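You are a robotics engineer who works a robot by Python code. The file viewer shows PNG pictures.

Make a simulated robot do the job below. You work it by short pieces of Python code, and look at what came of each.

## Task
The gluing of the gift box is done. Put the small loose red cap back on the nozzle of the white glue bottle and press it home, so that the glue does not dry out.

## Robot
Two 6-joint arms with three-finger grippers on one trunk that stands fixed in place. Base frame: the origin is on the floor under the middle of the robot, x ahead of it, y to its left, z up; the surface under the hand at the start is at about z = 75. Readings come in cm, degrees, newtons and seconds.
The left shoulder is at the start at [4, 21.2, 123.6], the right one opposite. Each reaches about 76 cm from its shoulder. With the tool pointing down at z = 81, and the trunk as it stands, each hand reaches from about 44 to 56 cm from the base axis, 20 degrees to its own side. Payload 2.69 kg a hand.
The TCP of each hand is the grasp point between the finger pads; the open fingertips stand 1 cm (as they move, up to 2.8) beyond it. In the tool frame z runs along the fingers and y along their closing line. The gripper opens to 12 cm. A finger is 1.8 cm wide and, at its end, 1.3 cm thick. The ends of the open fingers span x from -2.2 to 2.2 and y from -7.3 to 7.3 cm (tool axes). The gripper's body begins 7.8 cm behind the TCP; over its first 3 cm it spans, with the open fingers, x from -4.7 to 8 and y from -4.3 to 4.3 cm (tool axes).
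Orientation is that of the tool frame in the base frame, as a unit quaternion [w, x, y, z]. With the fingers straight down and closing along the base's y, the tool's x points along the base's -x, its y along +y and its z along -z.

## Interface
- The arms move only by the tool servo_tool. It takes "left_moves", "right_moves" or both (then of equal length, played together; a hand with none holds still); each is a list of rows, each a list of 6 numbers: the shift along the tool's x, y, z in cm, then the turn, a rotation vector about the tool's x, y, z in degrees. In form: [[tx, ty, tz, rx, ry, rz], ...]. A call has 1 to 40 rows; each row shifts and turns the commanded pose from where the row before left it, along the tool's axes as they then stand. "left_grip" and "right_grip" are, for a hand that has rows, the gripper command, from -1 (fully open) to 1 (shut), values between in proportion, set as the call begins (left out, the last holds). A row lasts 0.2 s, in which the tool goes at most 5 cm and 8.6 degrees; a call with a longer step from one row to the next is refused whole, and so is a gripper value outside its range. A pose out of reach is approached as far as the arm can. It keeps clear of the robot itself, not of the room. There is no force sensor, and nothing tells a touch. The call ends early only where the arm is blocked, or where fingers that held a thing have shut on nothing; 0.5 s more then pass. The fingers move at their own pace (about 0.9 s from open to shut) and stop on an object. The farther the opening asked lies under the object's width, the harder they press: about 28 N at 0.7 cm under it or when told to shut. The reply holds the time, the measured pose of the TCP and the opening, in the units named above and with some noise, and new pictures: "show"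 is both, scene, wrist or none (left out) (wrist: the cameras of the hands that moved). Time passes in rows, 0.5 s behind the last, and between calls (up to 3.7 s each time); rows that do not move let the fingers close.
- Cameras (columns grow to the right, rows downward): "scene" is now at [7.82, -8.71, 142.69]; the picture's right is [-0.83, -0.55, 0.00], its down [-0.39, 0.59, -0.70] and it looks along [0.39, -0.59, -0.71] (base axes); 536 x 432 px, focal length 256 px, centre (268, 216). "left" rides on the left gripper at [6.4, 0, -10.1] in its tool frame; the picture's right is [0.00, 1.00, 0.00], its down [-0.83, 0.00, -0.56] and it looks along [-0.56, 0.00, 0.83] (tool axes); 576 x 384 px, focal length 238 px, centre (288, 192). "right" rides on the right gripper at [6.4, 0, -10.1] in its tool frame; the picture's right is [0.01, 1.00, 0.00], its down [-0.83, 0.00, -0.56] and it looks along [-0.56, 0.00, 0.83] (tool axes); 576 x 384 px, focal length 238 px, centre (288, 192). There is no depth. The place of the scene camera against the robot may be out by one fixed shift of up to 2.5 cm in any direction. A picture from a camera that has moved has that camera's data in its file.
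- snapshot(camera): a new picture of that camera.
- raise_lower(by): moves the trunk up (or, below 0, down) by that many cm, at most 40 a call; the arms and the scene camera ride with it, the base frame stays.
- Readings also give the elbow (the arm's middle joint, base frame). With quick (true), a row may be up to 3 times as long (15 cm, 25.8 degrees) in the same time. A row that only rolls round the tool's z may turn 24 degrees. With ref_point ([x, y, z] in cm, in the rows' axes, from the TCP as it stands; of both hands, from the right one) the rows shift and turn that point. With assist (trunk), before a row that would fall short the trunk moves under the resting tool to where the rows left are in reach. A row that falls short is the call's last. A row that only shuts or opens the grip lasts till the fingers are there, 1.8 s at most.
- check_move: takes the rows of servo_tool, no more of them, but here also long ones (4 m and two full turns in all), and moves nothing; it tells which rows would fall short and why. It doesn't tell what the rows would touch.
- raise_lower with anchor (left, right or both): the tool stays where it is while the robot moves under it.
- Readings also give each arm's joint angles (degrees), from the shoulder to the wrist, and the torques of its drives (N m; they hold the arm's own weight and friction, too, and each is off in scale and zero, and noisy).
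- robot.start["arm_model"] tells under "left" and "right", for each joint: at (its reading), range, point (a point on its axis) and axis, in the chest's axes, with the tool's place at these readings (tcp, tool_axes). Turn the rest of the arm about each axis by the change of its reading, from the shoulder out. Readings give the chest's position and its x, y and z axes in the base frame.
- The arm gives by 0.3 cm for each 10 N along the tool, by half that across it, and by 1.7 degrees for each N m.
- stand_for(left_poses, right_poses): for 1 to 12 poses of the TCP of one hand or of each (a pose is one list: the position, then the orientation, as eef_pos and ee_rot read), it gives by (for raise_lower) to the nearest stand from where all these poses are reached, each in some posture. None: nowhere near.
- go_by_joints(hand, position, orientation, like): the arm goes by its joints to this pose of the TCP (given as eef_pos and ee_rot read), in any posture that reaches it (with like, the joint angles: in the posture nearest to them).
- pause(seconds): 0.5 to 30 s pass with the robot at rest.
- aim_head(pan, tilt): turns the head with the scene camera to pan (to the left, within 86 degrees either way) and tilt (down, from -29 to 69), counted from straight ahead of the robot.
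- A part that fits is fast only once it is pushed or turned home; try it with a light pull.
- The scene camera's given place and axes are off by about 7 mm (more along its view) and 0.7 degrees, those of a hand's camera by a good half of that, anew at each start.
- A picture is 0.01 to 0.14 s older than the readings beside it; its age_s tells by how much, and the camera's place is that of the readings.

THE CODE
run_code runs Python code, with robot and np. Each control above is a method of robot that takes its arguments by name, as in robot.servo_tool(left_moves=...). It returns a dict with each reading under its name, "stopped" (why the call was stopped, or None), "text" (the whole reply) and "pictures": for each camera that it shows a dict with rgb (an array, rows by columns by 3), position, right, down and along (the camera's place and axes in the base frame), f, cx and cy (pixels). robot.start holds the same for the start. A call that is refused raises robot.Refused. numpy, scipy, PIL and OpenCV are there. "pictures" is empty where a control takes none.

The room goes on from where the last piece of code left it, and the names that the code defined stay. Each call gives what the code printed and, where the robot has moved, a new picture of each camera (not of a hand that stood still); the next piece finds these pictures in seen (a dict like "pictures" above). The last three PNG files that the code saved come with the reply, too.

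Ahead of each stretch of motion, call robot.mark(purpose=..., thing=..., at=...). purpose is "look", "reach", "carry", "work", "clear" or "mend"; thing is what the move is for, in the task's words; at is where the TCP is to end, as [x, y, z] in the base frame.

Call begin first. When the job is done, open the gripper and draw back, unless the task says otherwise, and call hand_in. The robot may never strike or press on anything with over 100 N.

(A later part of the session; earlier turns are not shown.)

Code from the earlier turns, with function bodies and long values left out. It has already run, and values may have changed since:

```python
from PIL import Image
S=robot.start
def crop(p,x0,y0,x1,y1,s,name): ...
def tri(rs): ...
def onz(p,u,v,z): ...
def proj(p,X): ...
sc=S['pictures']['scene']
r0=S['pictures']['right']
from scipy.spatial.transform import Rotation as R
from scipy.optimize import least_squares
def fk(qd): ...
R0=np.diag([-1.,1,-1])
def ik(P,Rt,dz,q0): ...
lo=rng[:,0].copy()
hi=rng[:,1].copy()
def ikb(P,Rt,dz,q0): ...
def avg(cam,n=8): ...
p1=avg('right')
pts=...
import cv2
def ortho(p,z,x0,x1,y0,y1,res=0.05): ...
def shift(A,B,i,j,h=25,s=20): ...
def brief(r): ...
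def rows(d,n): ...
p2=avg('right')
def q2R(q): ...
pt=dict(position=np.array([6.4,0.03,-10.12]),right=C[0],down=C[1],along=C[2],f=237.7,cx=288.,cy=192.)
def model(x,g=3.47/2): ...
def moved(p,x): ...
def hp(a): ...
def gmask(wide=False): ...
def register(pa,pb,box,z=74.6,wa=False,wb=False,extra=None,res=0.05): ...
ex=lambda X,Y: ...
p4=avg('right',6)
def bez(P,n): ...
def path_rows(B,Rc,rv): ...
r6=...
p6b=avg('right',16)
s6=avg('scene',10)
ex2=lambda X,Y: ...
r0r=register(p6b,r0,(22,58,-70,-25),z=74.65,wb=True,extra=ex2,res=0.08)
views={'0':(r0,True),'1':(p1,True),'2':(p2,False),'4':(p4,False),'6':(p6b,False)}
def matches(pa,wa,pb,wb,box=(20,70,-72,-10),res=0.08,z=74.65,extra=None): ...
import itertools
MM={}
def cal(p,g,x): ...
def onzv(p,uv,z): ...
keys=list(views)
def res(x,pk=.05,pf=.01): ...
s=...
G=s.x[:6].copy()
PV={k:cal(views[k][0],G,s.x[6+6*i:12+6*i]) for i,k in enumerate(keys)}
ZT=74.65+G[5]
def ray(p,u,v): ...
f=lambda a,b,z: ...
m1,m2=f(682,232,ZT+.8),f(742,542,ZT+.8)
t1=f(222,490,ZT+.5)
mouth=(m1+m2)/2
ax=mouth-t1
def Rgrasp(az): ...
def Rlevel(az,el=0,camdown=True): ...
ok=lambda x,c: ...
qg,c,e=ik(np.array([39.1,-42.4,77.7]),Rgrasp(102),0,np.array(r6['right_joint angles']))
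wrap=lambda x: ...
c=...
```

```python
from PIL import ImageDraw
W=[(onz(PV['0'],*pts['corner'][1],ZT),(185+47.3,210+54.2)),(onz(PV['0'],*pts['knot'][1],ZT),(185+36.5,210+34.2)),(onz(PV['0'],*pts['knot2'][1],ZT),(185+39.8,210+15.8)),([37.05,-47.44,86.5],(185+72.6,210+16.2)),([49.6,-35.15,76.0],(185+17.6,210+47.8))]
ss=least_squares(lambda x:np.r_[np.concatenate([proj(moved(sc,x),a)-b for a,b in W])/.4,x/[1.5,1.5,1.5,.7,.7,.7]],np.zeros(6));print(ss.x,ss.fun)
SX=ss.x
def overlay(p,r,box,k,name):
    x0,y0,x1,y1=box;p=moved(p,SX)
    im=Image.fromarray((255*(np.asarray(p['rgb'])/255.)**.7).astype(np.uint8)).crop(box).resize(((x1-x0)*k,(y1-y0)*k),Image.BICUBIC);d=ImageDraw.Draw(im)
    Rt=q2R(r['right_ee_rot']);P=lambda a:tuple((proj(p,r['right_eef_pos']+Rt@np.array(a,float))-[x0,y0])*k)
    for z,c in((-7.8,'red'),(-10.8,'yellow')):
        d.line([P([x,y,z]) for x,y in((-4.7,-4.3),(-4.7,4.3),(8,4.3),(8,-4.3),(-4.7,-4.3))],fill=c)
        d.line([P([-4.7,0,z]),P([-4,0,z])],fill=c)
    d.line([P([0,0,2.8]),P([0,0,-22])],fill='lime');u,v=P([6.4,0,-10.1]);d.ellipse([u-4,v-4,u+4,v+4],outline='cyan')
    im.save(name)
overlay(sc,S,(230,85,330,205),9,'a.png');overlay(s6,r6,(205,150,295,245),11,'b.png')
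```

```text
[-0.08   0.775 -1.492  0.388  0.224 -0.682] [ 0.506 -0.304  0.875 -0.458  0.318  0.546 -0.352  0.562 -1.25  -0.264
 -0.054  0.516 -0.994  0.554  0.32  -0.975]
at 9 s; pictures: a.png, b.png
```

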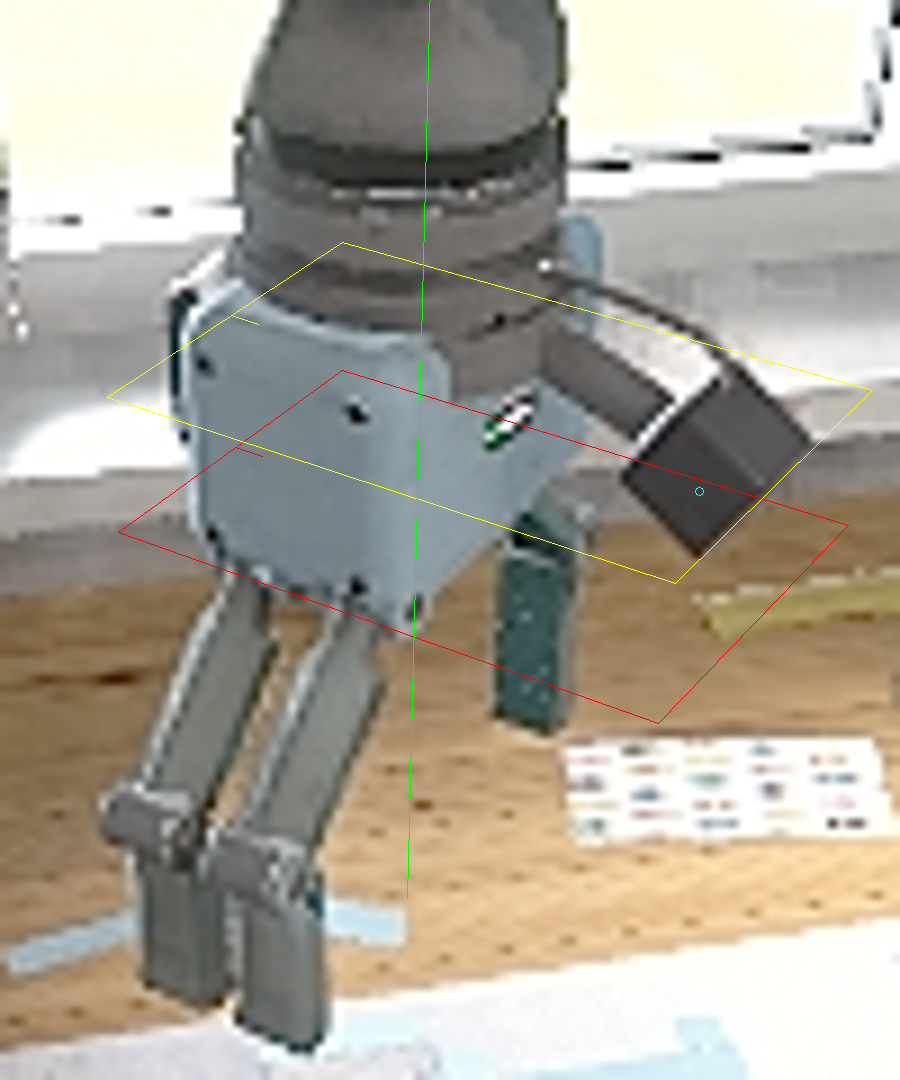

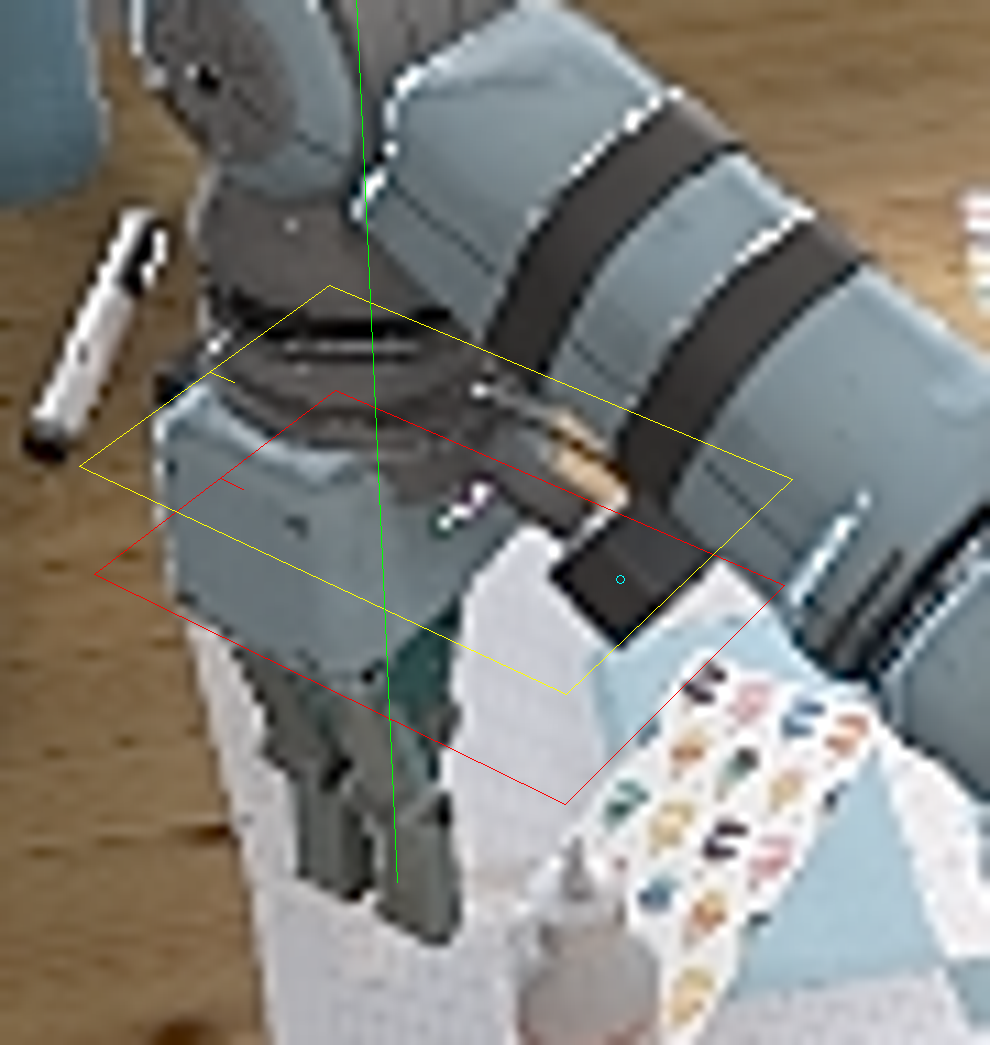

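```python
def traj_rows(Ps,Rs):
    return [list(map(float,np.r_[Rs[i].T@(Ps[i+1]-Ps[i]),np.degrees(R.from_matrix(Rs[i].T@Rs[i+1]).as_rotvec())])) for i in range(len(Ps)-1)]
def slerp(A,B,t): return A@R.from_rotvec(R.from_matrix(A.T@B).as_rotvec()*t).as_matrix()
Pc=np.array([39.18,-43.03,90.66]);Rc=R0@R.from_rotvec(np.radians([-3.97,0,0])).as_matrix()
Pg=np.array([39.0,-43.05,81.0]);Rg=Rgrasp(102)
tp=[0,.02,.05,.09,.14,.2,.27,.35,.44,.54,.65,.77,.88,.96,1];tr=np.clip(np.arange(15)/10,0,1)
mv=traj_rows([Pc+(Pg-Pc)*t for t in tp],[slerp(Rc,Rg,t) for t in tr])
for a,b in zip(tp,tr):
    P=Pc+(Pg-Pc)*a;print((slerp(Rc,Rg,b).T@(np.array([37.03,-47.45,86.5])-P)).round(1),end=' ')
c=robot.check_move(right_moves=mv)['text'];print(c)
if 'every row' in c:
    robot.mark(purpose='mend',thing='small red cap',at=Pg.tolist())
    r7=robot.servo_tool(right_moves=mv,right_grip=0.52);brief(r7);Pc,Rc=Pg,Rg
    p7=avg('right',12);s7=avg('scene',8)
    crop(p7,235,95,355,235,8,'a.png');overlay(s7,r7,(205,170,295,275),10,'b.png')
```

```text
[ 2.1 -4.7  3.8] [ 1.5 -4.9  3.7] [ 0.8 -5.   3.4] [ 0.2 -5.1  3. ] [-0.5 -5.   2.6] [-1.2 -4.8  2. ] [-1.8 -4.6  1.4] [-2.4 -4.3  0.7] [-2.9 -3.9 -0.2] [-3.4 -3.4 -1.1] [-3.9 -2.9 -2.1] [-3.9 -2.9 -3.3] [-3.9 -2.9 -4.3] [-3.9 -2.8 -5.1] [-3.9 -2.8 -5.5] every row is in reach
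t 12.1 stop None pos [38.89, -43.02, 80.81] rot [-0.001, 0.629, 0.777, 0.001] open 2.85 
 q [21.8, 34.3, 0.0, 73.5, 32.0, -98.0, 68.7] tau [9.34, 7.33, -0.01, 4.94, 0.04, 0.15, 0.05] chest [0.03, -0.09, 123.51]
 fk [ 38.992 -43.087  81.   ] [  0.063   0.101 -77.981]
right [ 37.6  -36.79  91.08] [0. 0. 0.] [0. 0. 0.]
scene [  7.81  -8.7  142.59] [0. 0. 0.] [0. 0. 0.]
at 12 s; pictures: scene, right, a.png, b.png
```

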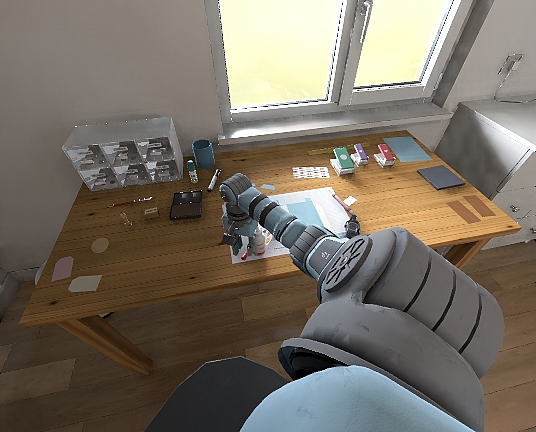

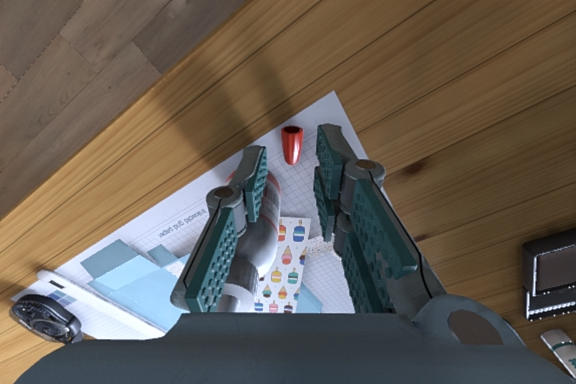

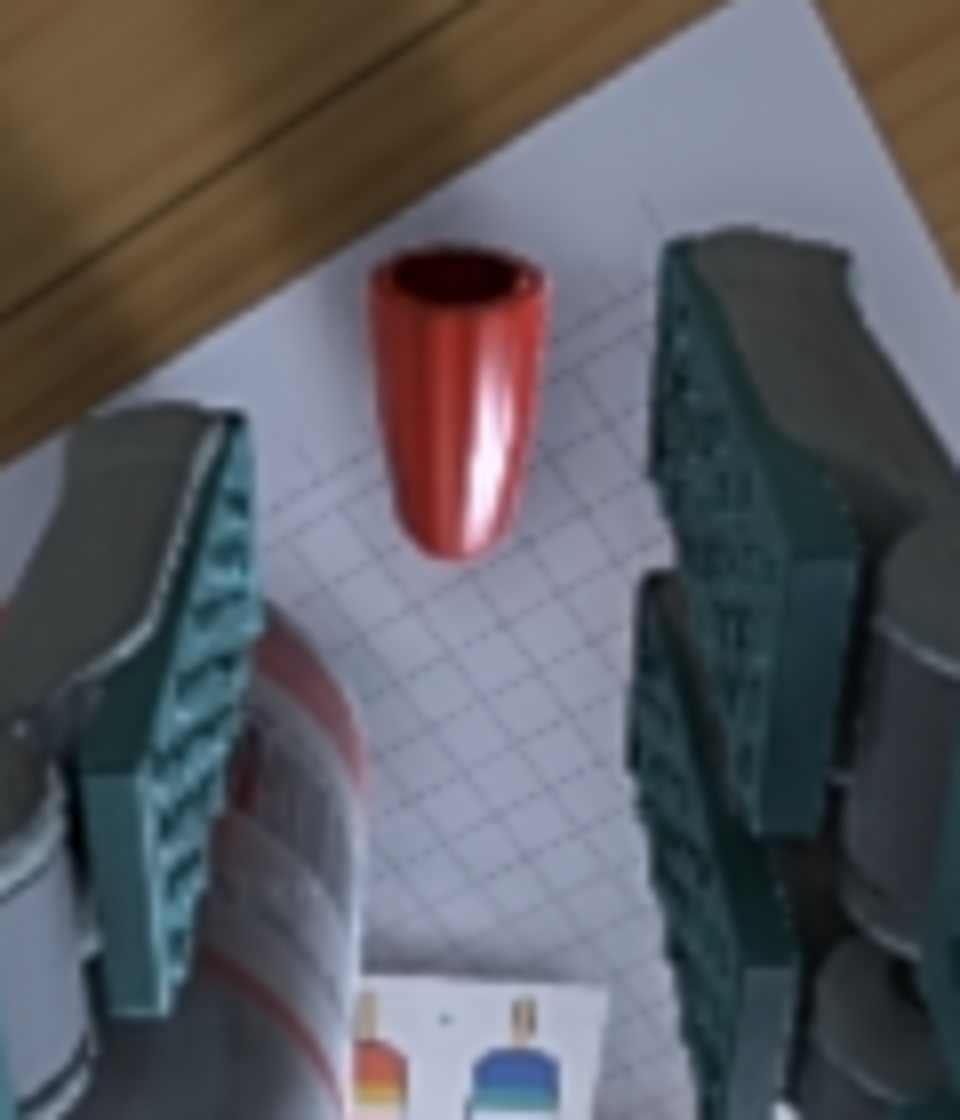

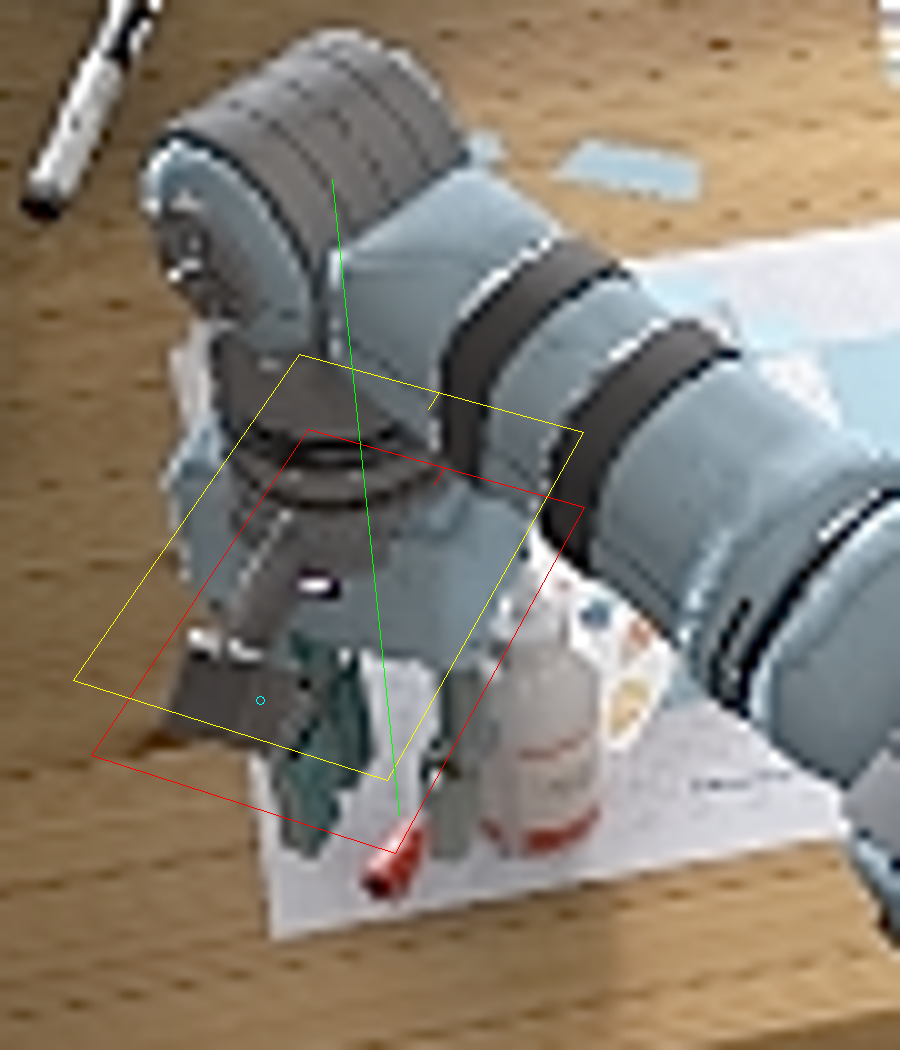

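```python
views['7']=(p7,False)
e7=lambda X,Y:~((np.abs(X-37)<5)&(Y<-44))
for a in ('0','1','2','4','6'):
    MM[a,'7']=matches(*views[a],*views['7'],extra=e7)
    if MM[a,'7']:print(a,len(MM[a,'7']),np.mean([m[2][2:] for m in MM[a,'7']],0),np.std([m[2][2:] for m in MM[a,'7']],0))
keys=list(views)
def cal2(p,g,x):
    q=dict(p,position=p['position']-0.23*p['right']*1.0+g[6]*p['right']+g[7]*(p['down']*-.83+p['along']*-.556));return cal(q,g,x)
def res(x):
    g=x[:8];P={k:cal2(views[k][0],g,x[8+6*i:14+6*i]) for i,k in enumerate(keys)};o=[]
    for (a,b),m in MM.items():
        if m:
            e=(onzv(P[a],[q[0] for q in m],74.65+g[5])-onzv(P[b],[q[1] for q in m],74.65+g[5]))[:,:2].ravel()/.04
            o.append(np.sign(e)*np.sqrt(np.log1p(e**2)))
    o.append(g/[.4,.4,.4,.05,.01,1,.2,.2]);o.append((x[8:].reshape(-1,6)/[.08,.08,.08,.2,.2,.2]).ravel());return np.concatenate(o)
s=least_squares(res,np.zeros(8+6*len(keys)));print(s.cost,s.x[:8]);print(s.x[8:].reshape(-1,6))
G=s.x[:8].copy();PV={k:cal2(views[k][0],G,s.x[8+6*i:14+6*i]) for i,k in enumerate(keys)};ZT=74.65+G[5]
h=PV['7']['position'][2]-10.12-ZT;print('table in tool',h)
print('mouth',onz(pt,235+459/8,95+281/8,h-.78),onz(pt,235+370/8,95+281/8,h-.78),onz(pt,235+548/8,95+281/8,h-.78),'top',onz(pt,235+452/8,95+555/8,h-.5))
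print('mouth tri',tri([ray(PV['7'],235+459/8,95+281/8),ray(PV['6'],255+712/20,85+387/20)]))
TIP=tri([ray(PV['6'],185+335/14,70+708/14),ray(PV['0'],250+238/8,90+412/8)])[0];COL=tri([ray(PV['6'],185+428/14,70+545/14),ray(PV['0'],250+241/8,90+366/8)])[0];print(TIP,COL,ZT)
```

```text
0 2 [ 0.306 -0.51 ] [0.08  0.016]
4 2 [ 0.404 -0.202] [0.003 0.035]
6 3 [ 0.03 -0.36] [0.025 0.034]
30.331433879371257 [-0.314 -0.257 -0.072 -0.011 -0.004  0.227  0.087  0.153]
[[ 0.002 -0.052  0.039 -0.049 -0.041 -0.049]
 [-0.022 -0.084 -0.064 -0.02   0.029  0.022]
 [-0.038  0.025  0.051 -0.036 -0.06  -0.027]
 [ 0.06   0.035  0.034 -0.017 -0.119  0.092]
 [-0.025  0.069 -0.064 -0.005  0.143 -0.055]
 [ 0.023  0.006  0.002 -0.012 -0.068  0.007]]
table in tool 6.085368096227739
mouth [1.022 0.332 5.305] [ 1.019 -0.407  5.305] [1.026 1.072 5.305] top [-1.665  0.312  5.585]
mouth tri (array([ 38.817, -41.956,  75.528]), [0.03, 0.03])
[ 36.863 -47.536  86.672] [ 36.791 -47.542  84.552] 74.87715277648064
at 12 s; pictures: none, as the robot has not moved
```

```python
def tmove(t,n,grip=None):
    global Pc
    s=np.linspace(0,1,n+1);s=0.5*s+0.5*(3*s**2-2*s**3);t=np.array(t,float)
    kw={} if grip is None else dict(right_grip=grip)
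    r=robot.servo_tool(right_moves=[list(map(float,np.r_[t*k,0,0,0])) for k in np.diff(s)],**kw);Pc=Pc+Rc@t;brief(r);return r
t=[-0.18,0.08,3.12]
robot.mark(purpose='mend',thing='small red cap',at=(Pc+Rc@t).tolist())
r8=tmove(t,5,0.6)
p8=avg('right',10);s8=avg('scene',8)
crop(p8,235,105,355,235,8,'a.png');overlay(s8,r8,(205,170,295,275),10,'b.png')
```

```text
t 13.4 stop None pos [39.32, -43.19, 77.93] rot [-0.002, 0.629, 0.777, 0.001] open 2.39 
 q [22.6, 32.0, 0.0, 65.9, 29.5, -91.9, 65.5] tau [8.69, 5.84, 0.22, 4.64, -0.28, 0.31, -0.01] chest [0.03, -0.06, 123.51]
 fk [ 39.182 -43.223  77.926] [  0.122   0.199 -77.992]
right [ 37.75 -36.86  88.06] [0. 0. 0.] [0. 0. 0.]
scene [  7.78  -8.64 142.59] [0. 0. 0.] [0. 0. 0.]
at 14 s; pictures: scene, right, a.png, b.png
```

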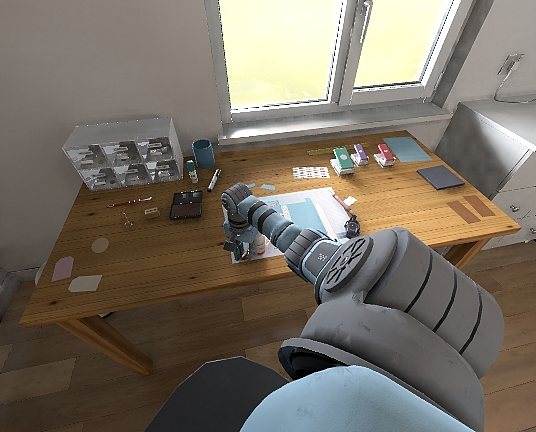

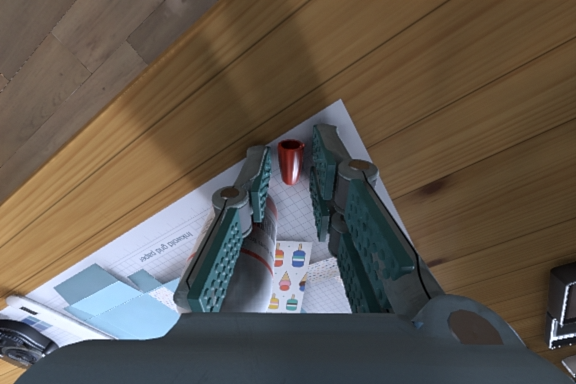

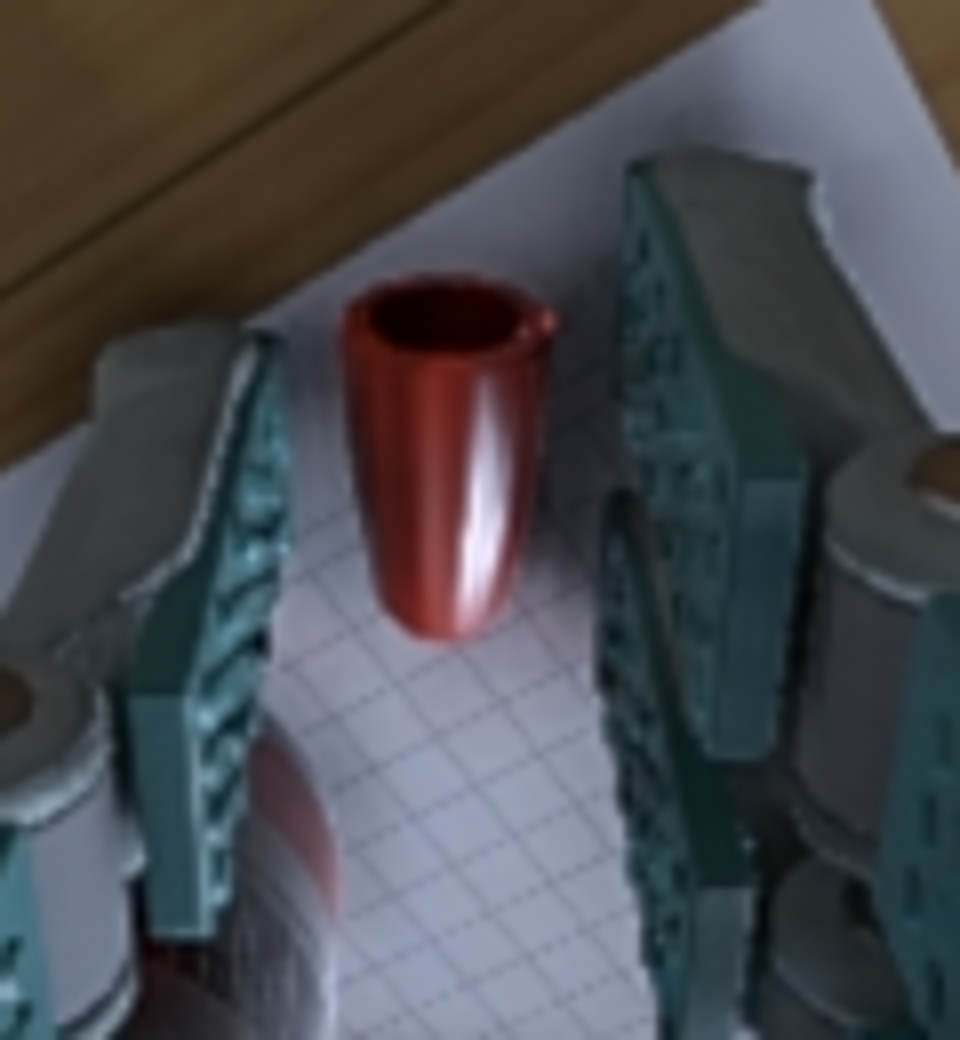

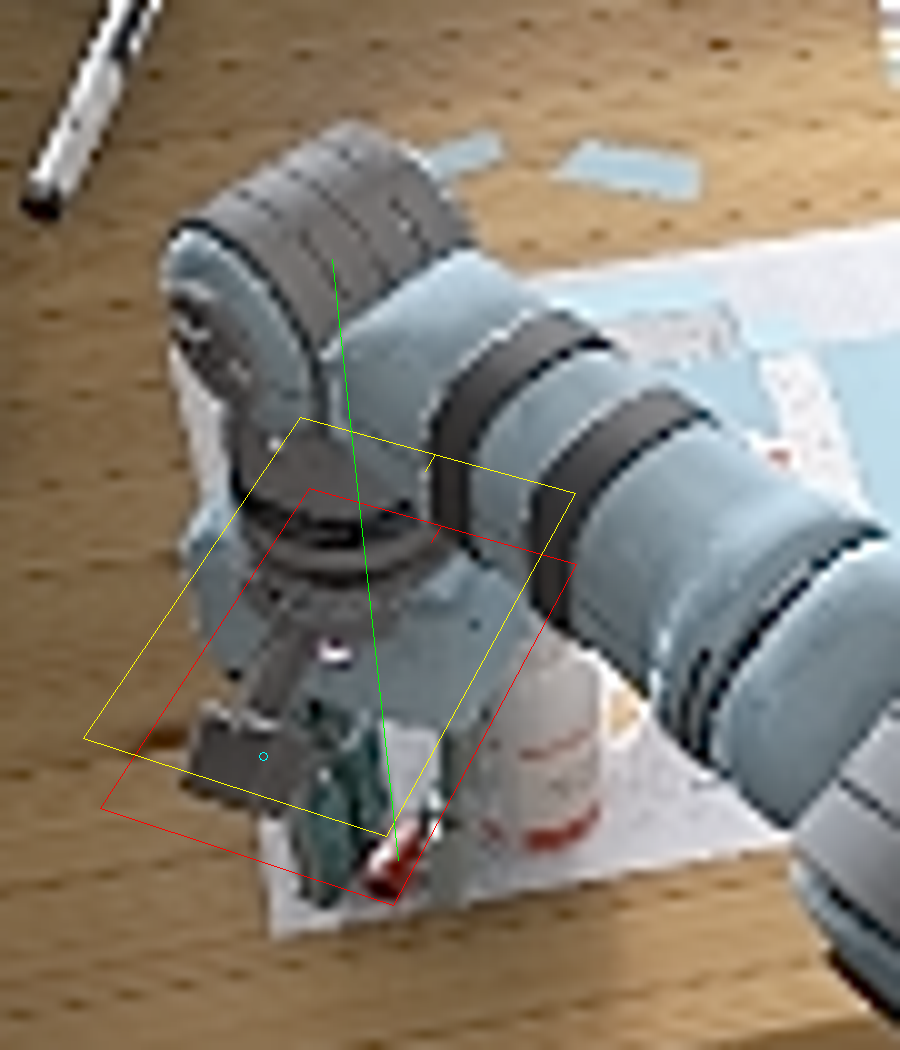

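```python
t=[0,0,0.15]
robot.mark(purpose='mend',thing='small red cap',at=(Pc+Rc@t).tolist())
tmove(t,1)
r9=tmove([0,0,0],1,0.82)
p9=avg('right',10)
crop(p9,250,115,335,205,11,'a.png')
```

```text
t 13.9 stop None pos [39.31, -43.17, 77.93] rot [-0.001, 0.629, 0.777, 0.001] open 2.39 
 q [22.5, 32.0, 0.0, 66.1, 29.4, -91.9, 65.6] tau [8.93, 5.43, 0.13, 3.75, -0.15, 0.31, -0.02] chest [0.01, -0.06, 123.51]
 fk [ 39.155 -43.238  77.937] [  0.038   0.065 -77.997]
t 14.9 stop None pos [39.18, -43.25, 77.95] rot [-0.001, 0.629, 0.777, 0.001] open 1.42 
 q [22.4, 32.1, 0.0, 66.1, 29.5, -91.8, 65.5] tau [9.12, 6.07, 0.37, 4.37, 0.02, 0.22, -0.02] chest [0.01, -0.06, 123.51]
 fk [ 39.107 -43.305  77.911] [  0.038   0.038 -77.933]
right [ 37.73 -36.97  88.02] [0. 0. 0.] [0. 0. 0.]
at 15 s; pictures: scene, right, a.png
```

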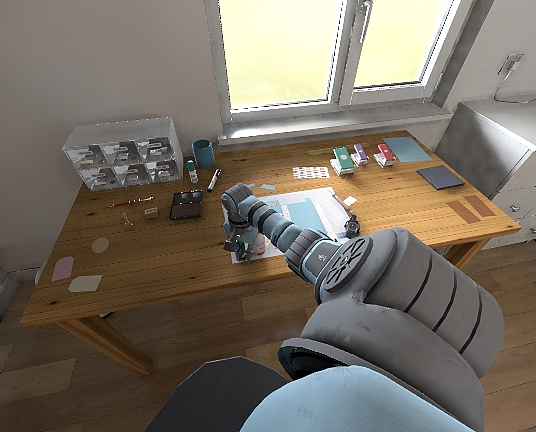

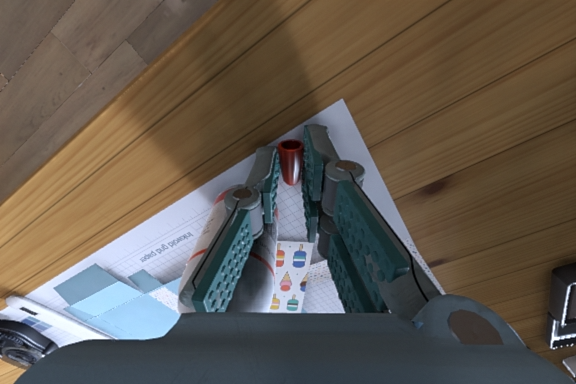

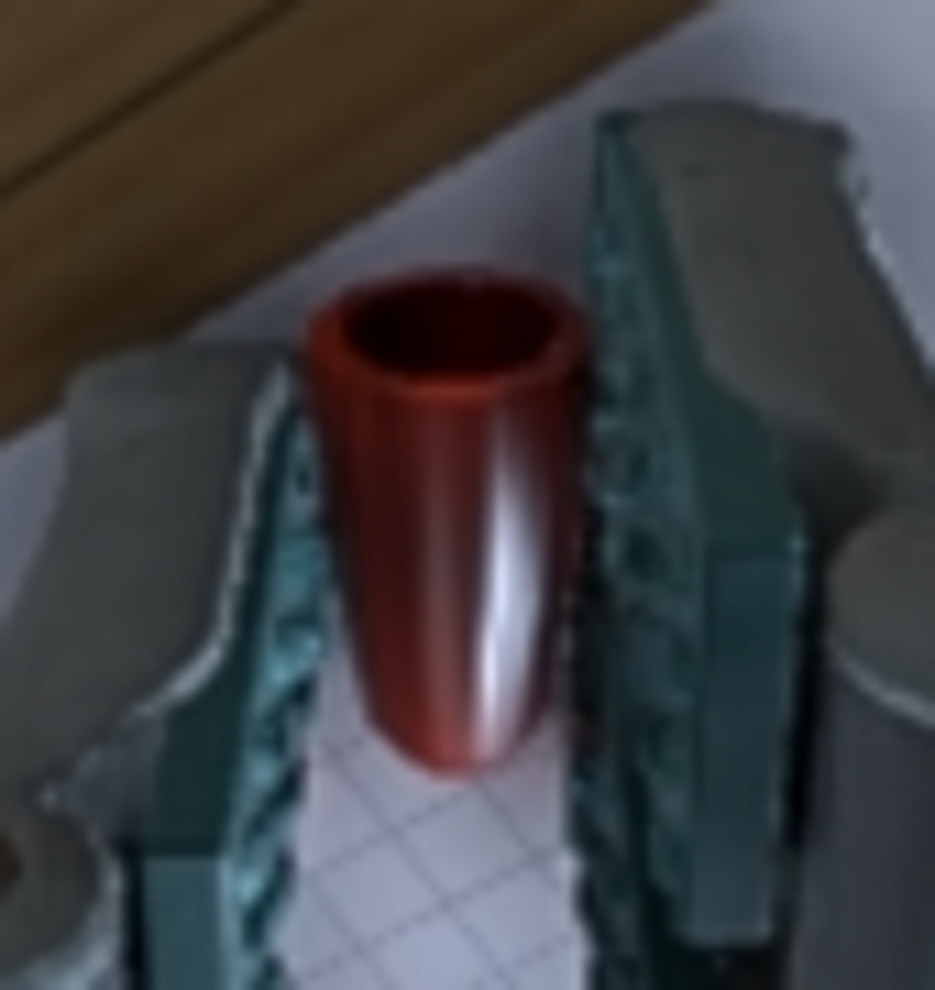

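```python
t=[0.1,0.1,-2.5]
robot.mark(purpose='carry',thing='small red cap',at=(Pc+Rc@t).tolist())
r10=tmove(t,4)
p10=avg('right',10)
crop(p10,250,115,335,205,11,'a.png')
```

```text
t 16.0 stop None pos [39.14, -43.1, 80.09] rot [0.0, 0.629, 0.778, 0.001] open 1.42 
 q [22.1, 33.6, 0.0, 71.4, 31.1, -96.3, 67.7] tau [10.41, 6.84, 0.12, 4.33, 0.01, 0.1, -0.03] chest [0.04, -0.1, 123.51]
 fk [ 39.158 -43.181  80.182] [  0.052  -0.024 -77.921]
right [ 37.87 -36.79  90.16] [0. 0. 0.] [0. 0. 0.]
at 16 s; pictures: scene, right, a.png
```

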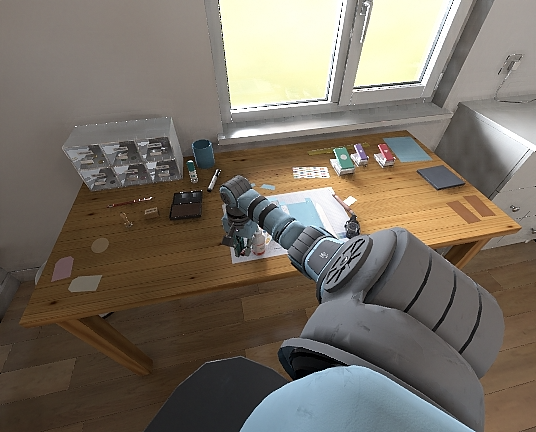

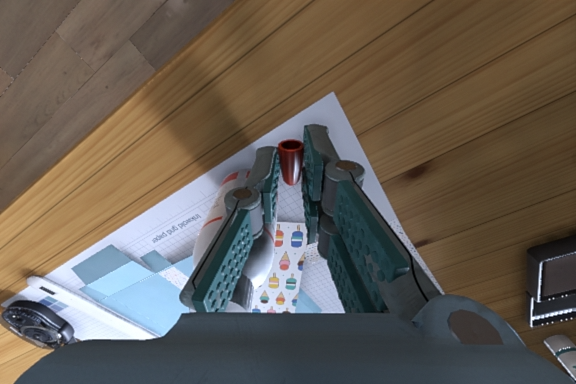

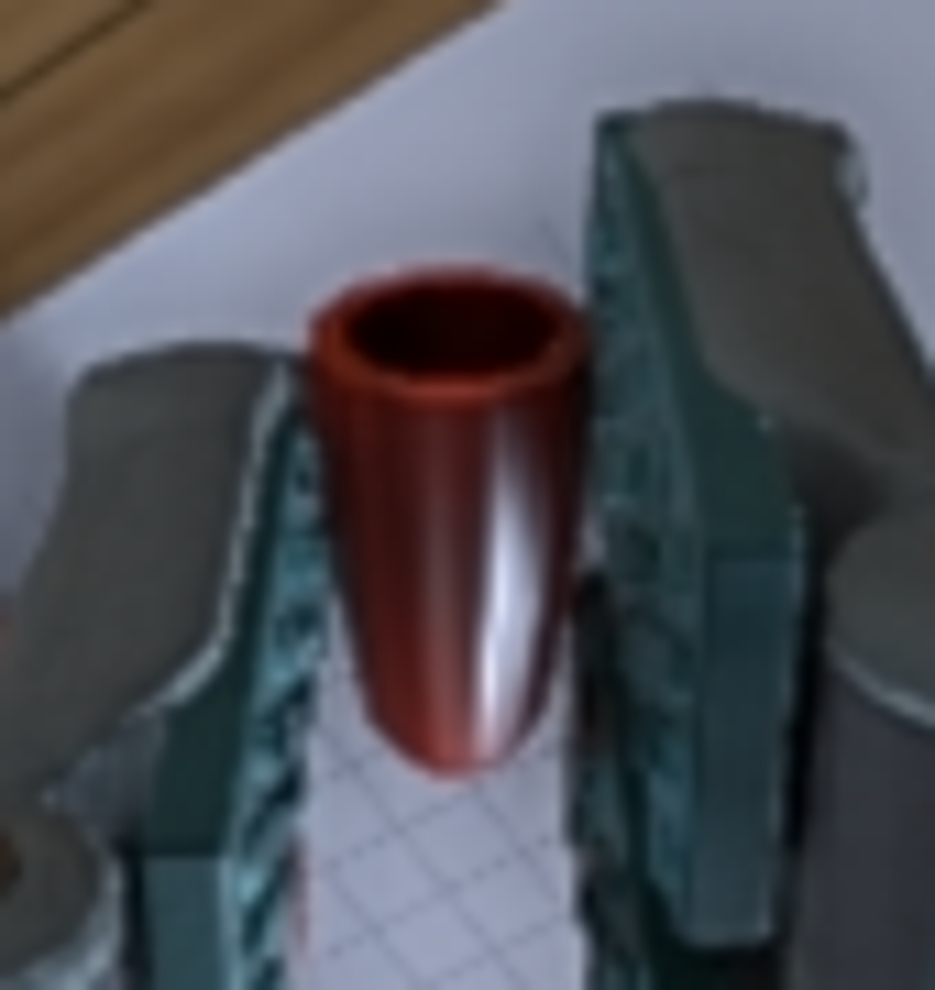

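```python
MO=onz(pt,250+452/11,115+332/11,2.3);TP=onz(pt,250+460/11,115+765/11,2.45);print(MO,TP)
Rl=Rlevel(-55,4.5);BX=np.array([36.85,-47.53,0]);hz=Rlevel(-55)[:,2];hy=Rl[:,1]
M0=Pc+Rc@MO;M1=BX+[0,0,89.3]-1.3*hz+2.8*hy
n=17;B=bez([M0,M0+[0,0,6],M1+[0.6,2.0,-0.6],M1],n)
u=np.linspace(0,1,n+1);tr=0.25*u+0.75*(3*u**2-2*u**3)
Rs=[slerp(Rc,Rl,t) for t in tr];Ps=[b-r@MO for b,r in zip(B,Rs)]
mv=traj_rows(Ps,Rs);print(np.linalg.norm(np.array(mv)[:,3:],axis=1).max())
boxes=[((-1.2,1.2),(-3.3,-0.7),(-7.8,2.8)),((-2.4,2.4),(0.7,3.3),(-7.8,2.8)),((-2.7,2.7),(-4.3,4.3),(-13,-7.3)),((4,8.7),(-1.6,1.6),(-13,-9))]
GP=np.vstack([np.stack(np.meshgrid(*[np.linspace(a,b,9) for a,b in bx]),-1).reshape(-1,3) for bx in boxes])
def clear(P,Rm):
    W=P+GP@Rm.T;r=np.hypot(*(W-BX)[:,:2].T);z=W[:,2]
    d=[np.hypot(np.maximum(r-rr,0),np.maximum(z-zz,0)).min() for rr,zz in((2.2,83),(1.35,84.6),(.6,85.5),(.35,86.7))]
    return round(min(d),2),round(z.min(),1)
q0=np.array(r10['right_joint angles'])
for P,Rm in zip(Ps,Rs):
    q0,c,e=ik(P,Rm,0,q0);print(P.round(1),q0.round(0),e.round(0),ok(q0,c),clear(P,Rm))
print(robot.check_move(right_moves=mv)['text'])
```

```text
[1.212 0.215 2.3  ] [-1.459  0.294  2.45 ]
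7.806565588373321
[ 39.2 -43.1  80.2] [ 22.  34.  -0.  71.  31. -96.  68.] [ 16. -37. 102.] OK (np.float64(0.46), np.float64(77.4))
[ 39.2 -43.   80.8] [ 21.  34.  -0.  75.  30. -97.  69.] [ 15. -37. 102.] OK (np.float64(0.41), np.float64(77.9))
[ 39.1 -42.9  81.6] [ 19.  33.  -0.  81.  27. -98.  71.] [ 15. -37. 101.] OK (np.float64(0.34), np.float64(78.6))
[ 39.1 -42.7  82.5] [ 17.  33.   0.  87.  23. -99.  72.] [ 14. -37. 101.] OK (np.float64(0.24), np.float64(79.4))
[ 39.  -42.6  83.5] [  14.   31.   -0.   93.   17. -101.   73.] [ 13. -36. 100.] OK (np.float64(0.12), np.float64(80.2))
[ 38.8 -42.4  84.6] [  12.   29.    0.   99.   10. -101.   73.] [ 12. -36.  99.] OK (np.float64(0.0), np.float64(81.2))
[ 38.7 -42.3  85.7] [  10.   26.    0.  105.    1. -101.   71.] [ 11. -34.  98.] OK (np.float64(0.43), np.float64(82.1))
[ 38.5 -42.1  86.7] [  7.  23.   0. 109.  -9. -99.  69.] [ 10. -33.  97.] OK (np.float64(0.61), np.float64(83.1))
[ 38.4 -42.   87.6] [  4.  19.   0. 112. -20. -95.  66.] [  9. -31.  96.] OK (np.float64(1.32), np.float64(84.0))
[ 38.2 -42.   88.5] [  1.  15.   0. 114. -30. -89.  65.] [  7. -29.  95.] OK (np.float64(1.41), np.float64(84.9))
[ 38.  -42.   89.1] [ -3.  11.  -0. 114. -40. -81.  65.] [  5. -27.  95.] OK (np.float64(1.86), np.float64(85.7))
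[ 37.7 -42.   89.6] [ -6.   9.  -0. 112. -49. -74.  68.] [  4. -26.  94.] OK (np.float64(2.01), np.float64(85.2))
[ 37.5 -42.2  90. ] [ -8.   7.  -0. 110. -58. -67.  72.] [  3. -25.  94.] OK (np.float64(1.97), np.float64(84.2))
[ 37.4 -42.3  90.2] [-10.   6.   0. 107. -68. -62.  79.] [  2. -24.  94.] OK (np.float64(2.1), np.float64(83.3))
[ 37.2 -42.5  90.3] [-11.   6.   0. 103. -76. -59.  86.] [  1. -24.  94.] OK (np.float64(2.3), np.float64(82.5))
[ 37.  -42.7  90.4] [-11.   7.   0.  99. -84. -57.  93.] [  1. -25.  94.] OK (np.float64(2.48), np.float64(81.8))
[ 36.9 -42.9  90.3] [-11.   7.  -0.  96. -90. -57.  99.] [  1. -25.  94.] OK (np.float64(2.62), np.float64(81.1))
[ 36.9 -43.   90.3] [-11.   7.   0.  94. -93. -57. 102.] [  1. -25.  94.] OK (np.float64(2.69), np.float64(80.6))
every row is in reach
at 16 s; pictures: scene
```

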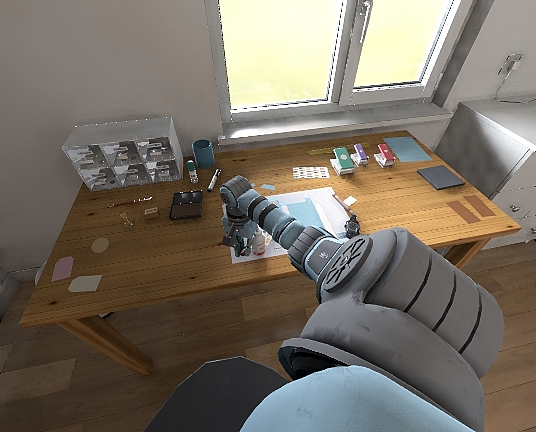

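```python
Rl=Rlevel(-50,4.5);hz=Rlevel(-50)[:,2];hy=Rl[:,1]
M1=BX+[0,0,89.2]-1.0*hz+2.8*hy
n=18;B=bez([M0,M0+[1.5,1.8,5.5],M1+[1.2,1.8,-0.5],M1],n)
u=np.linspace(0,1,n+1);tr=0.25*u+0.75*(3*u**2-2*u**3)
Rs=[slerp(Rc,Rl,t) for t in tr];Ps=[b-r@MO for b,r in zip(B,Rs)]
mv=traj_rows(Ps,Rs);cl=[float(clear(P,Rm)[0]) for P,Rm in zip(Ps,Rs)];print(cl)
c=robot.check_move(right_moves=mv)['text'];print(c)
if 'every row' in c and min(cl)>0.4:
    robot.mark(purpose='carry',thing='small red cap',at=Ps[-1].tolist())
    r11=robot.servo_tool(right_moves=mv);brief(r11);Pc,Rc=Ps[-1],Rl;print(Pc)
    p11=avg('right',10);s11=avg('scene',8)
    crop(p11,190,30,350,200,6,'a.png');crop(s11,220,195,290,265,14,'b.png')
```

```text
[0.46, 0.52, 0.59, 0.65, 0.67, 0.65, 0.57, 1.11, 1.26, 1.78, 1.72, 1.86, 1.75, 1.65, 1.81, 2.08, 2.31, 2.47, 2.56]
every row is in reach
t 20.0 stop None pos [36.56, -43.2, 90.23] rot [0.665, 0.287, 0.616, -0.31] open 1.42 
 q [-15.0, 10.1, 0.0, 96.1, -92.7, -52.5, 104.8] tau [3.29, 3.07, 0.06, 6.5, -1.11, -0.34, -0.02] chest [0.04, -0.08, 123.51]
 fk [ 36.563 -43.271  90.165] [-40.81  -87.724 -37.792]
[ 36.652 -43.273  90.228]
right [ 30.34 -35.94  82.93] [0. 0. 0.] [0. 0. 0.]
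scene [  7.83  -8.69 142.59] [0. 0. 0.] [0. 0. 0.]
at 20 s; pictures: scene, right, a.png, b.png
```

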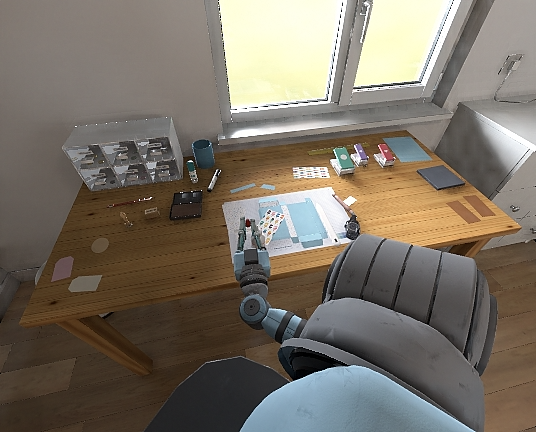

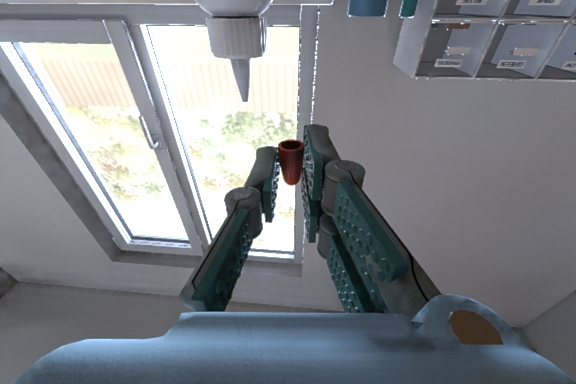

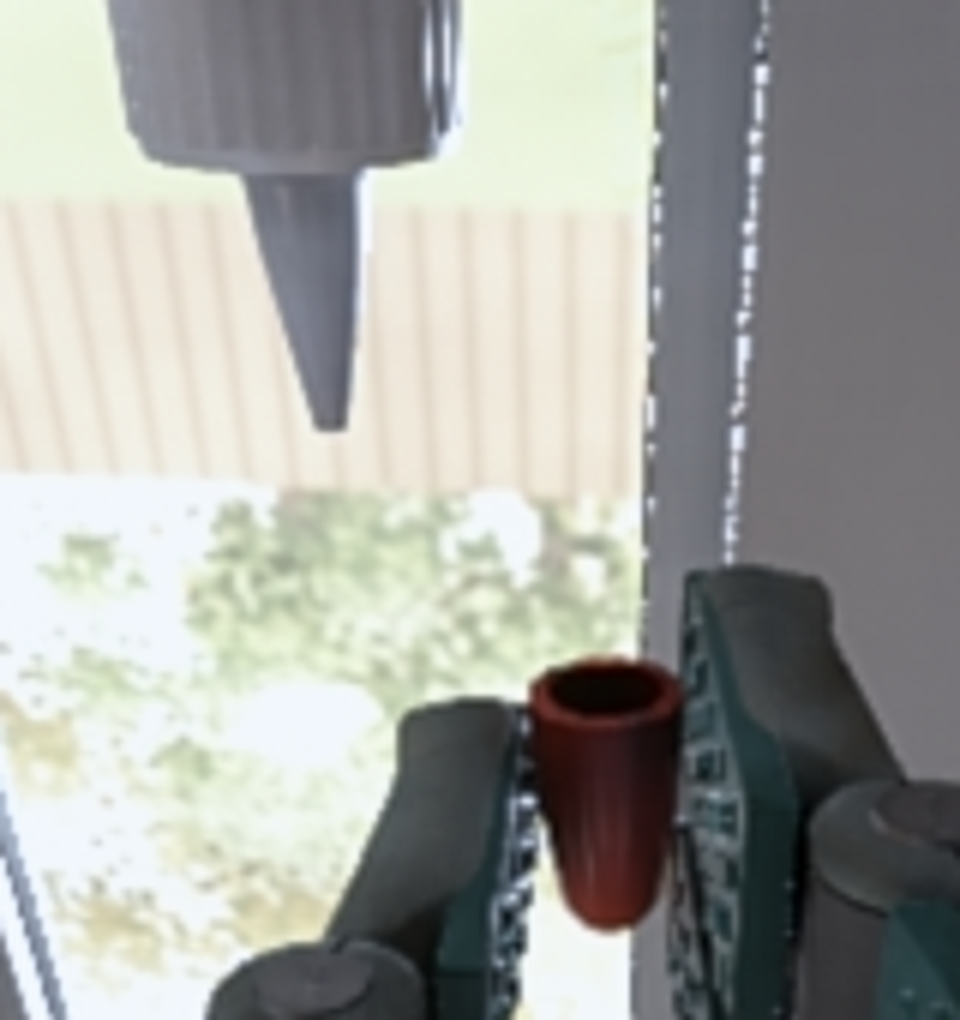

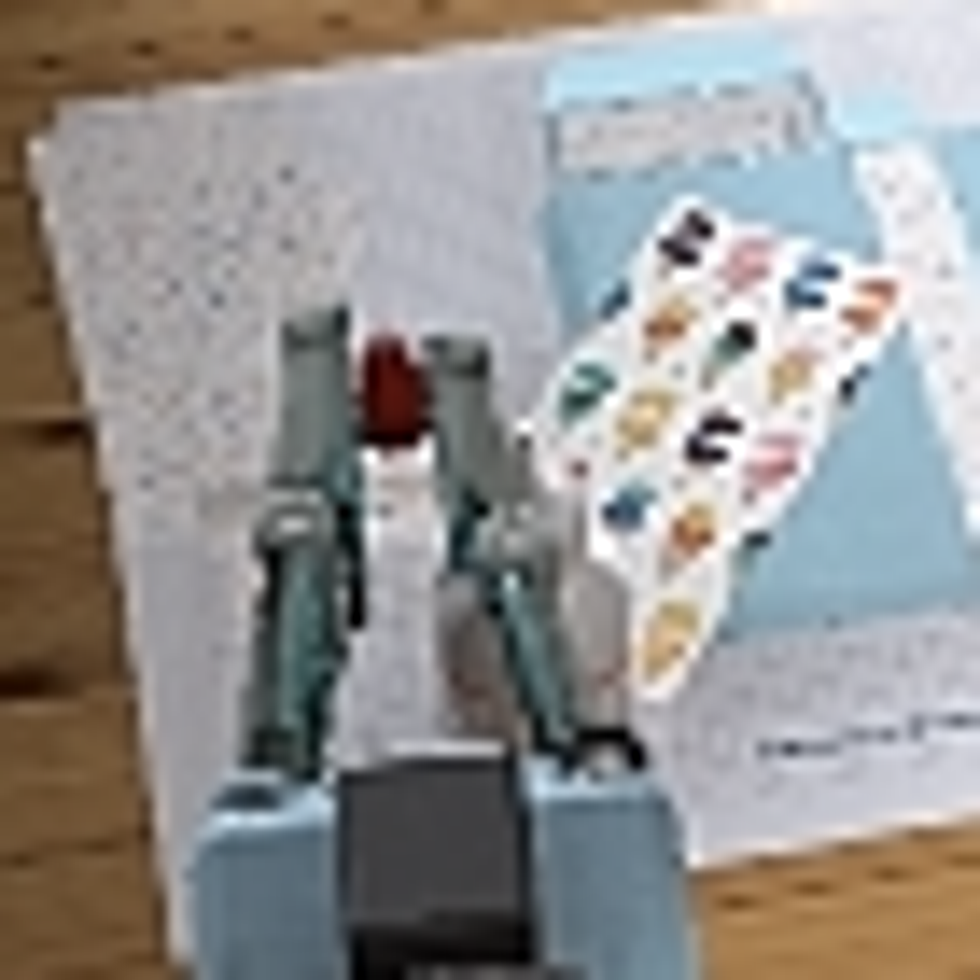

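```python
P11=cal2(p11,G,np.zeros(6))
tip11=(190+331/6,30+431/6)
T,e=tri([ray(P11,*tip11),ray(PV['6'],185+335/14,70+708/14),ray(PV['0'],250+238/8,90+412/8)]);print(T,e)
def atdepth(p,uv,d):
    o,v=ray(p,*uv);return o+v*d/(v@p['along'])
dep=(T-P11['position'])@P11['along'];Tt=atdepth(pt,tip11,dep);print('tip in tool',Tt,'dep',dep,'mouth',MO)
def onplane(p,uv,X,nv):
    o,v=ray(p,*uv);return o+v*((X-o)@nv)/(v@nv)
for nm,uv,off in(('collar top front',(190+300/6,30+172/6),-1.2),('L',(190+118/6,30+80/6),0),('R',(190+463/6,30+80/6),0),('nb L',(190+243/6,30+178/6),0),('nb R',(190+370/6,30+178/6),0)):
    X=onplane(P11,uv,T+off*hz,hz);print(nm,X,(X-T)@hy)
print('world offset mouth->tip',Rc@(Tt-MO),(Rc@(Tt-MO))@hz,(Rc@(Tt-MO))@hy)
crop(p11,250,115,335,205,11,'a.png')
```

```text
[ 36.799 -47.487  86.91 ] [0.05, 0.02, 0.07]
tip in tool [ 3.317 -2.261  3.141] dep 12.728977960611433 mouth [1.212 0.215 2.3  ]
collar top front [ 36.207 -46.417  84.695] 0.23350835730974678
L [ 35.793 -48.331  84.275] -1.3134827376142388
R [ 37.843 -46.611  84.255] 1.3625401145228178
nb L [ 36.459 -47.772  84.936] -0.44430275980722433
nb R [ 37.243 -47.115  84.929] 0.5788639031419716
world offset mouth->tip [-1.252 -2.36  -2.032] 1.0032110821711533 -2.476331944127215
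at 20 s; pictures: a.png
```

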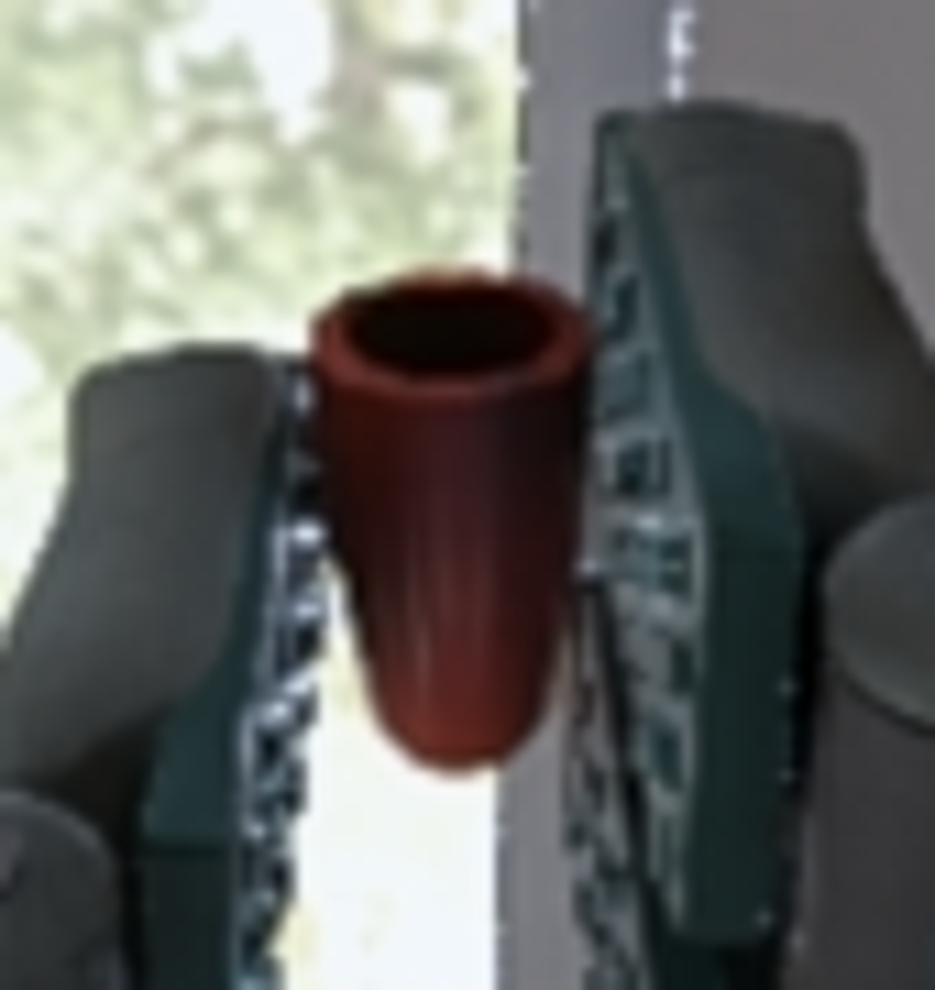

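```python
def wpath(B,grip=None):
    global Pc
    kw={} if grip is None else dict(right_grip=grip)
    r=robot.servo_tool(right_moves=traj_rows(list(B),[Rc]*len(B)),**kw);Pc=Pc+B[-1]-B[0];brief(r);print(' cmd',Pc);return r
d=np.array([-1.25,-2.36,-1.55])
B=bez([[0,0,0],d*[.5,.5,.2],d*[1,1,.5],d],6)
robot.mark(purpose='carry',thing='small red cap',at=(Pc+d).tolist())
r12=wpath(B)
p12=avg('right',10);s12=avg('scene',8)
crop(p12,235,50,345,200,7,'a.png');crop(s12,220,195,290,265,14,'b.png');crop(sc,220,195,290,265,14,'c.png')
```

```text
t 21.7 stop None pos [35.46, -45.69, 88.64] rot [0.664, 0.288, 0.615, -0.312] open 1.42 
 q [-16.0, 14.0, 0.0, 91.8, -92.7, -53.5, 111.3] tau [2.68, 3.61, 0.11, 6.01, -1.11, -0.34, 0.01] chest [0.03, -0.08, 123.51]
 fk [ 35.409 -45.741  88.607] [-41.051 -87.672 -37.992]
 cmd [ 35.402 -45.633  88.678]
right [ 29.35 -38.25  81.41] [0. 0. 0.] [0. 0. 0.]
scene [  7.82  -8.69 142.59] [0. 0. 0.] [0. 0. 0.]
at 22 s; pictures: scene, right, a.png, b.png, c.png
```

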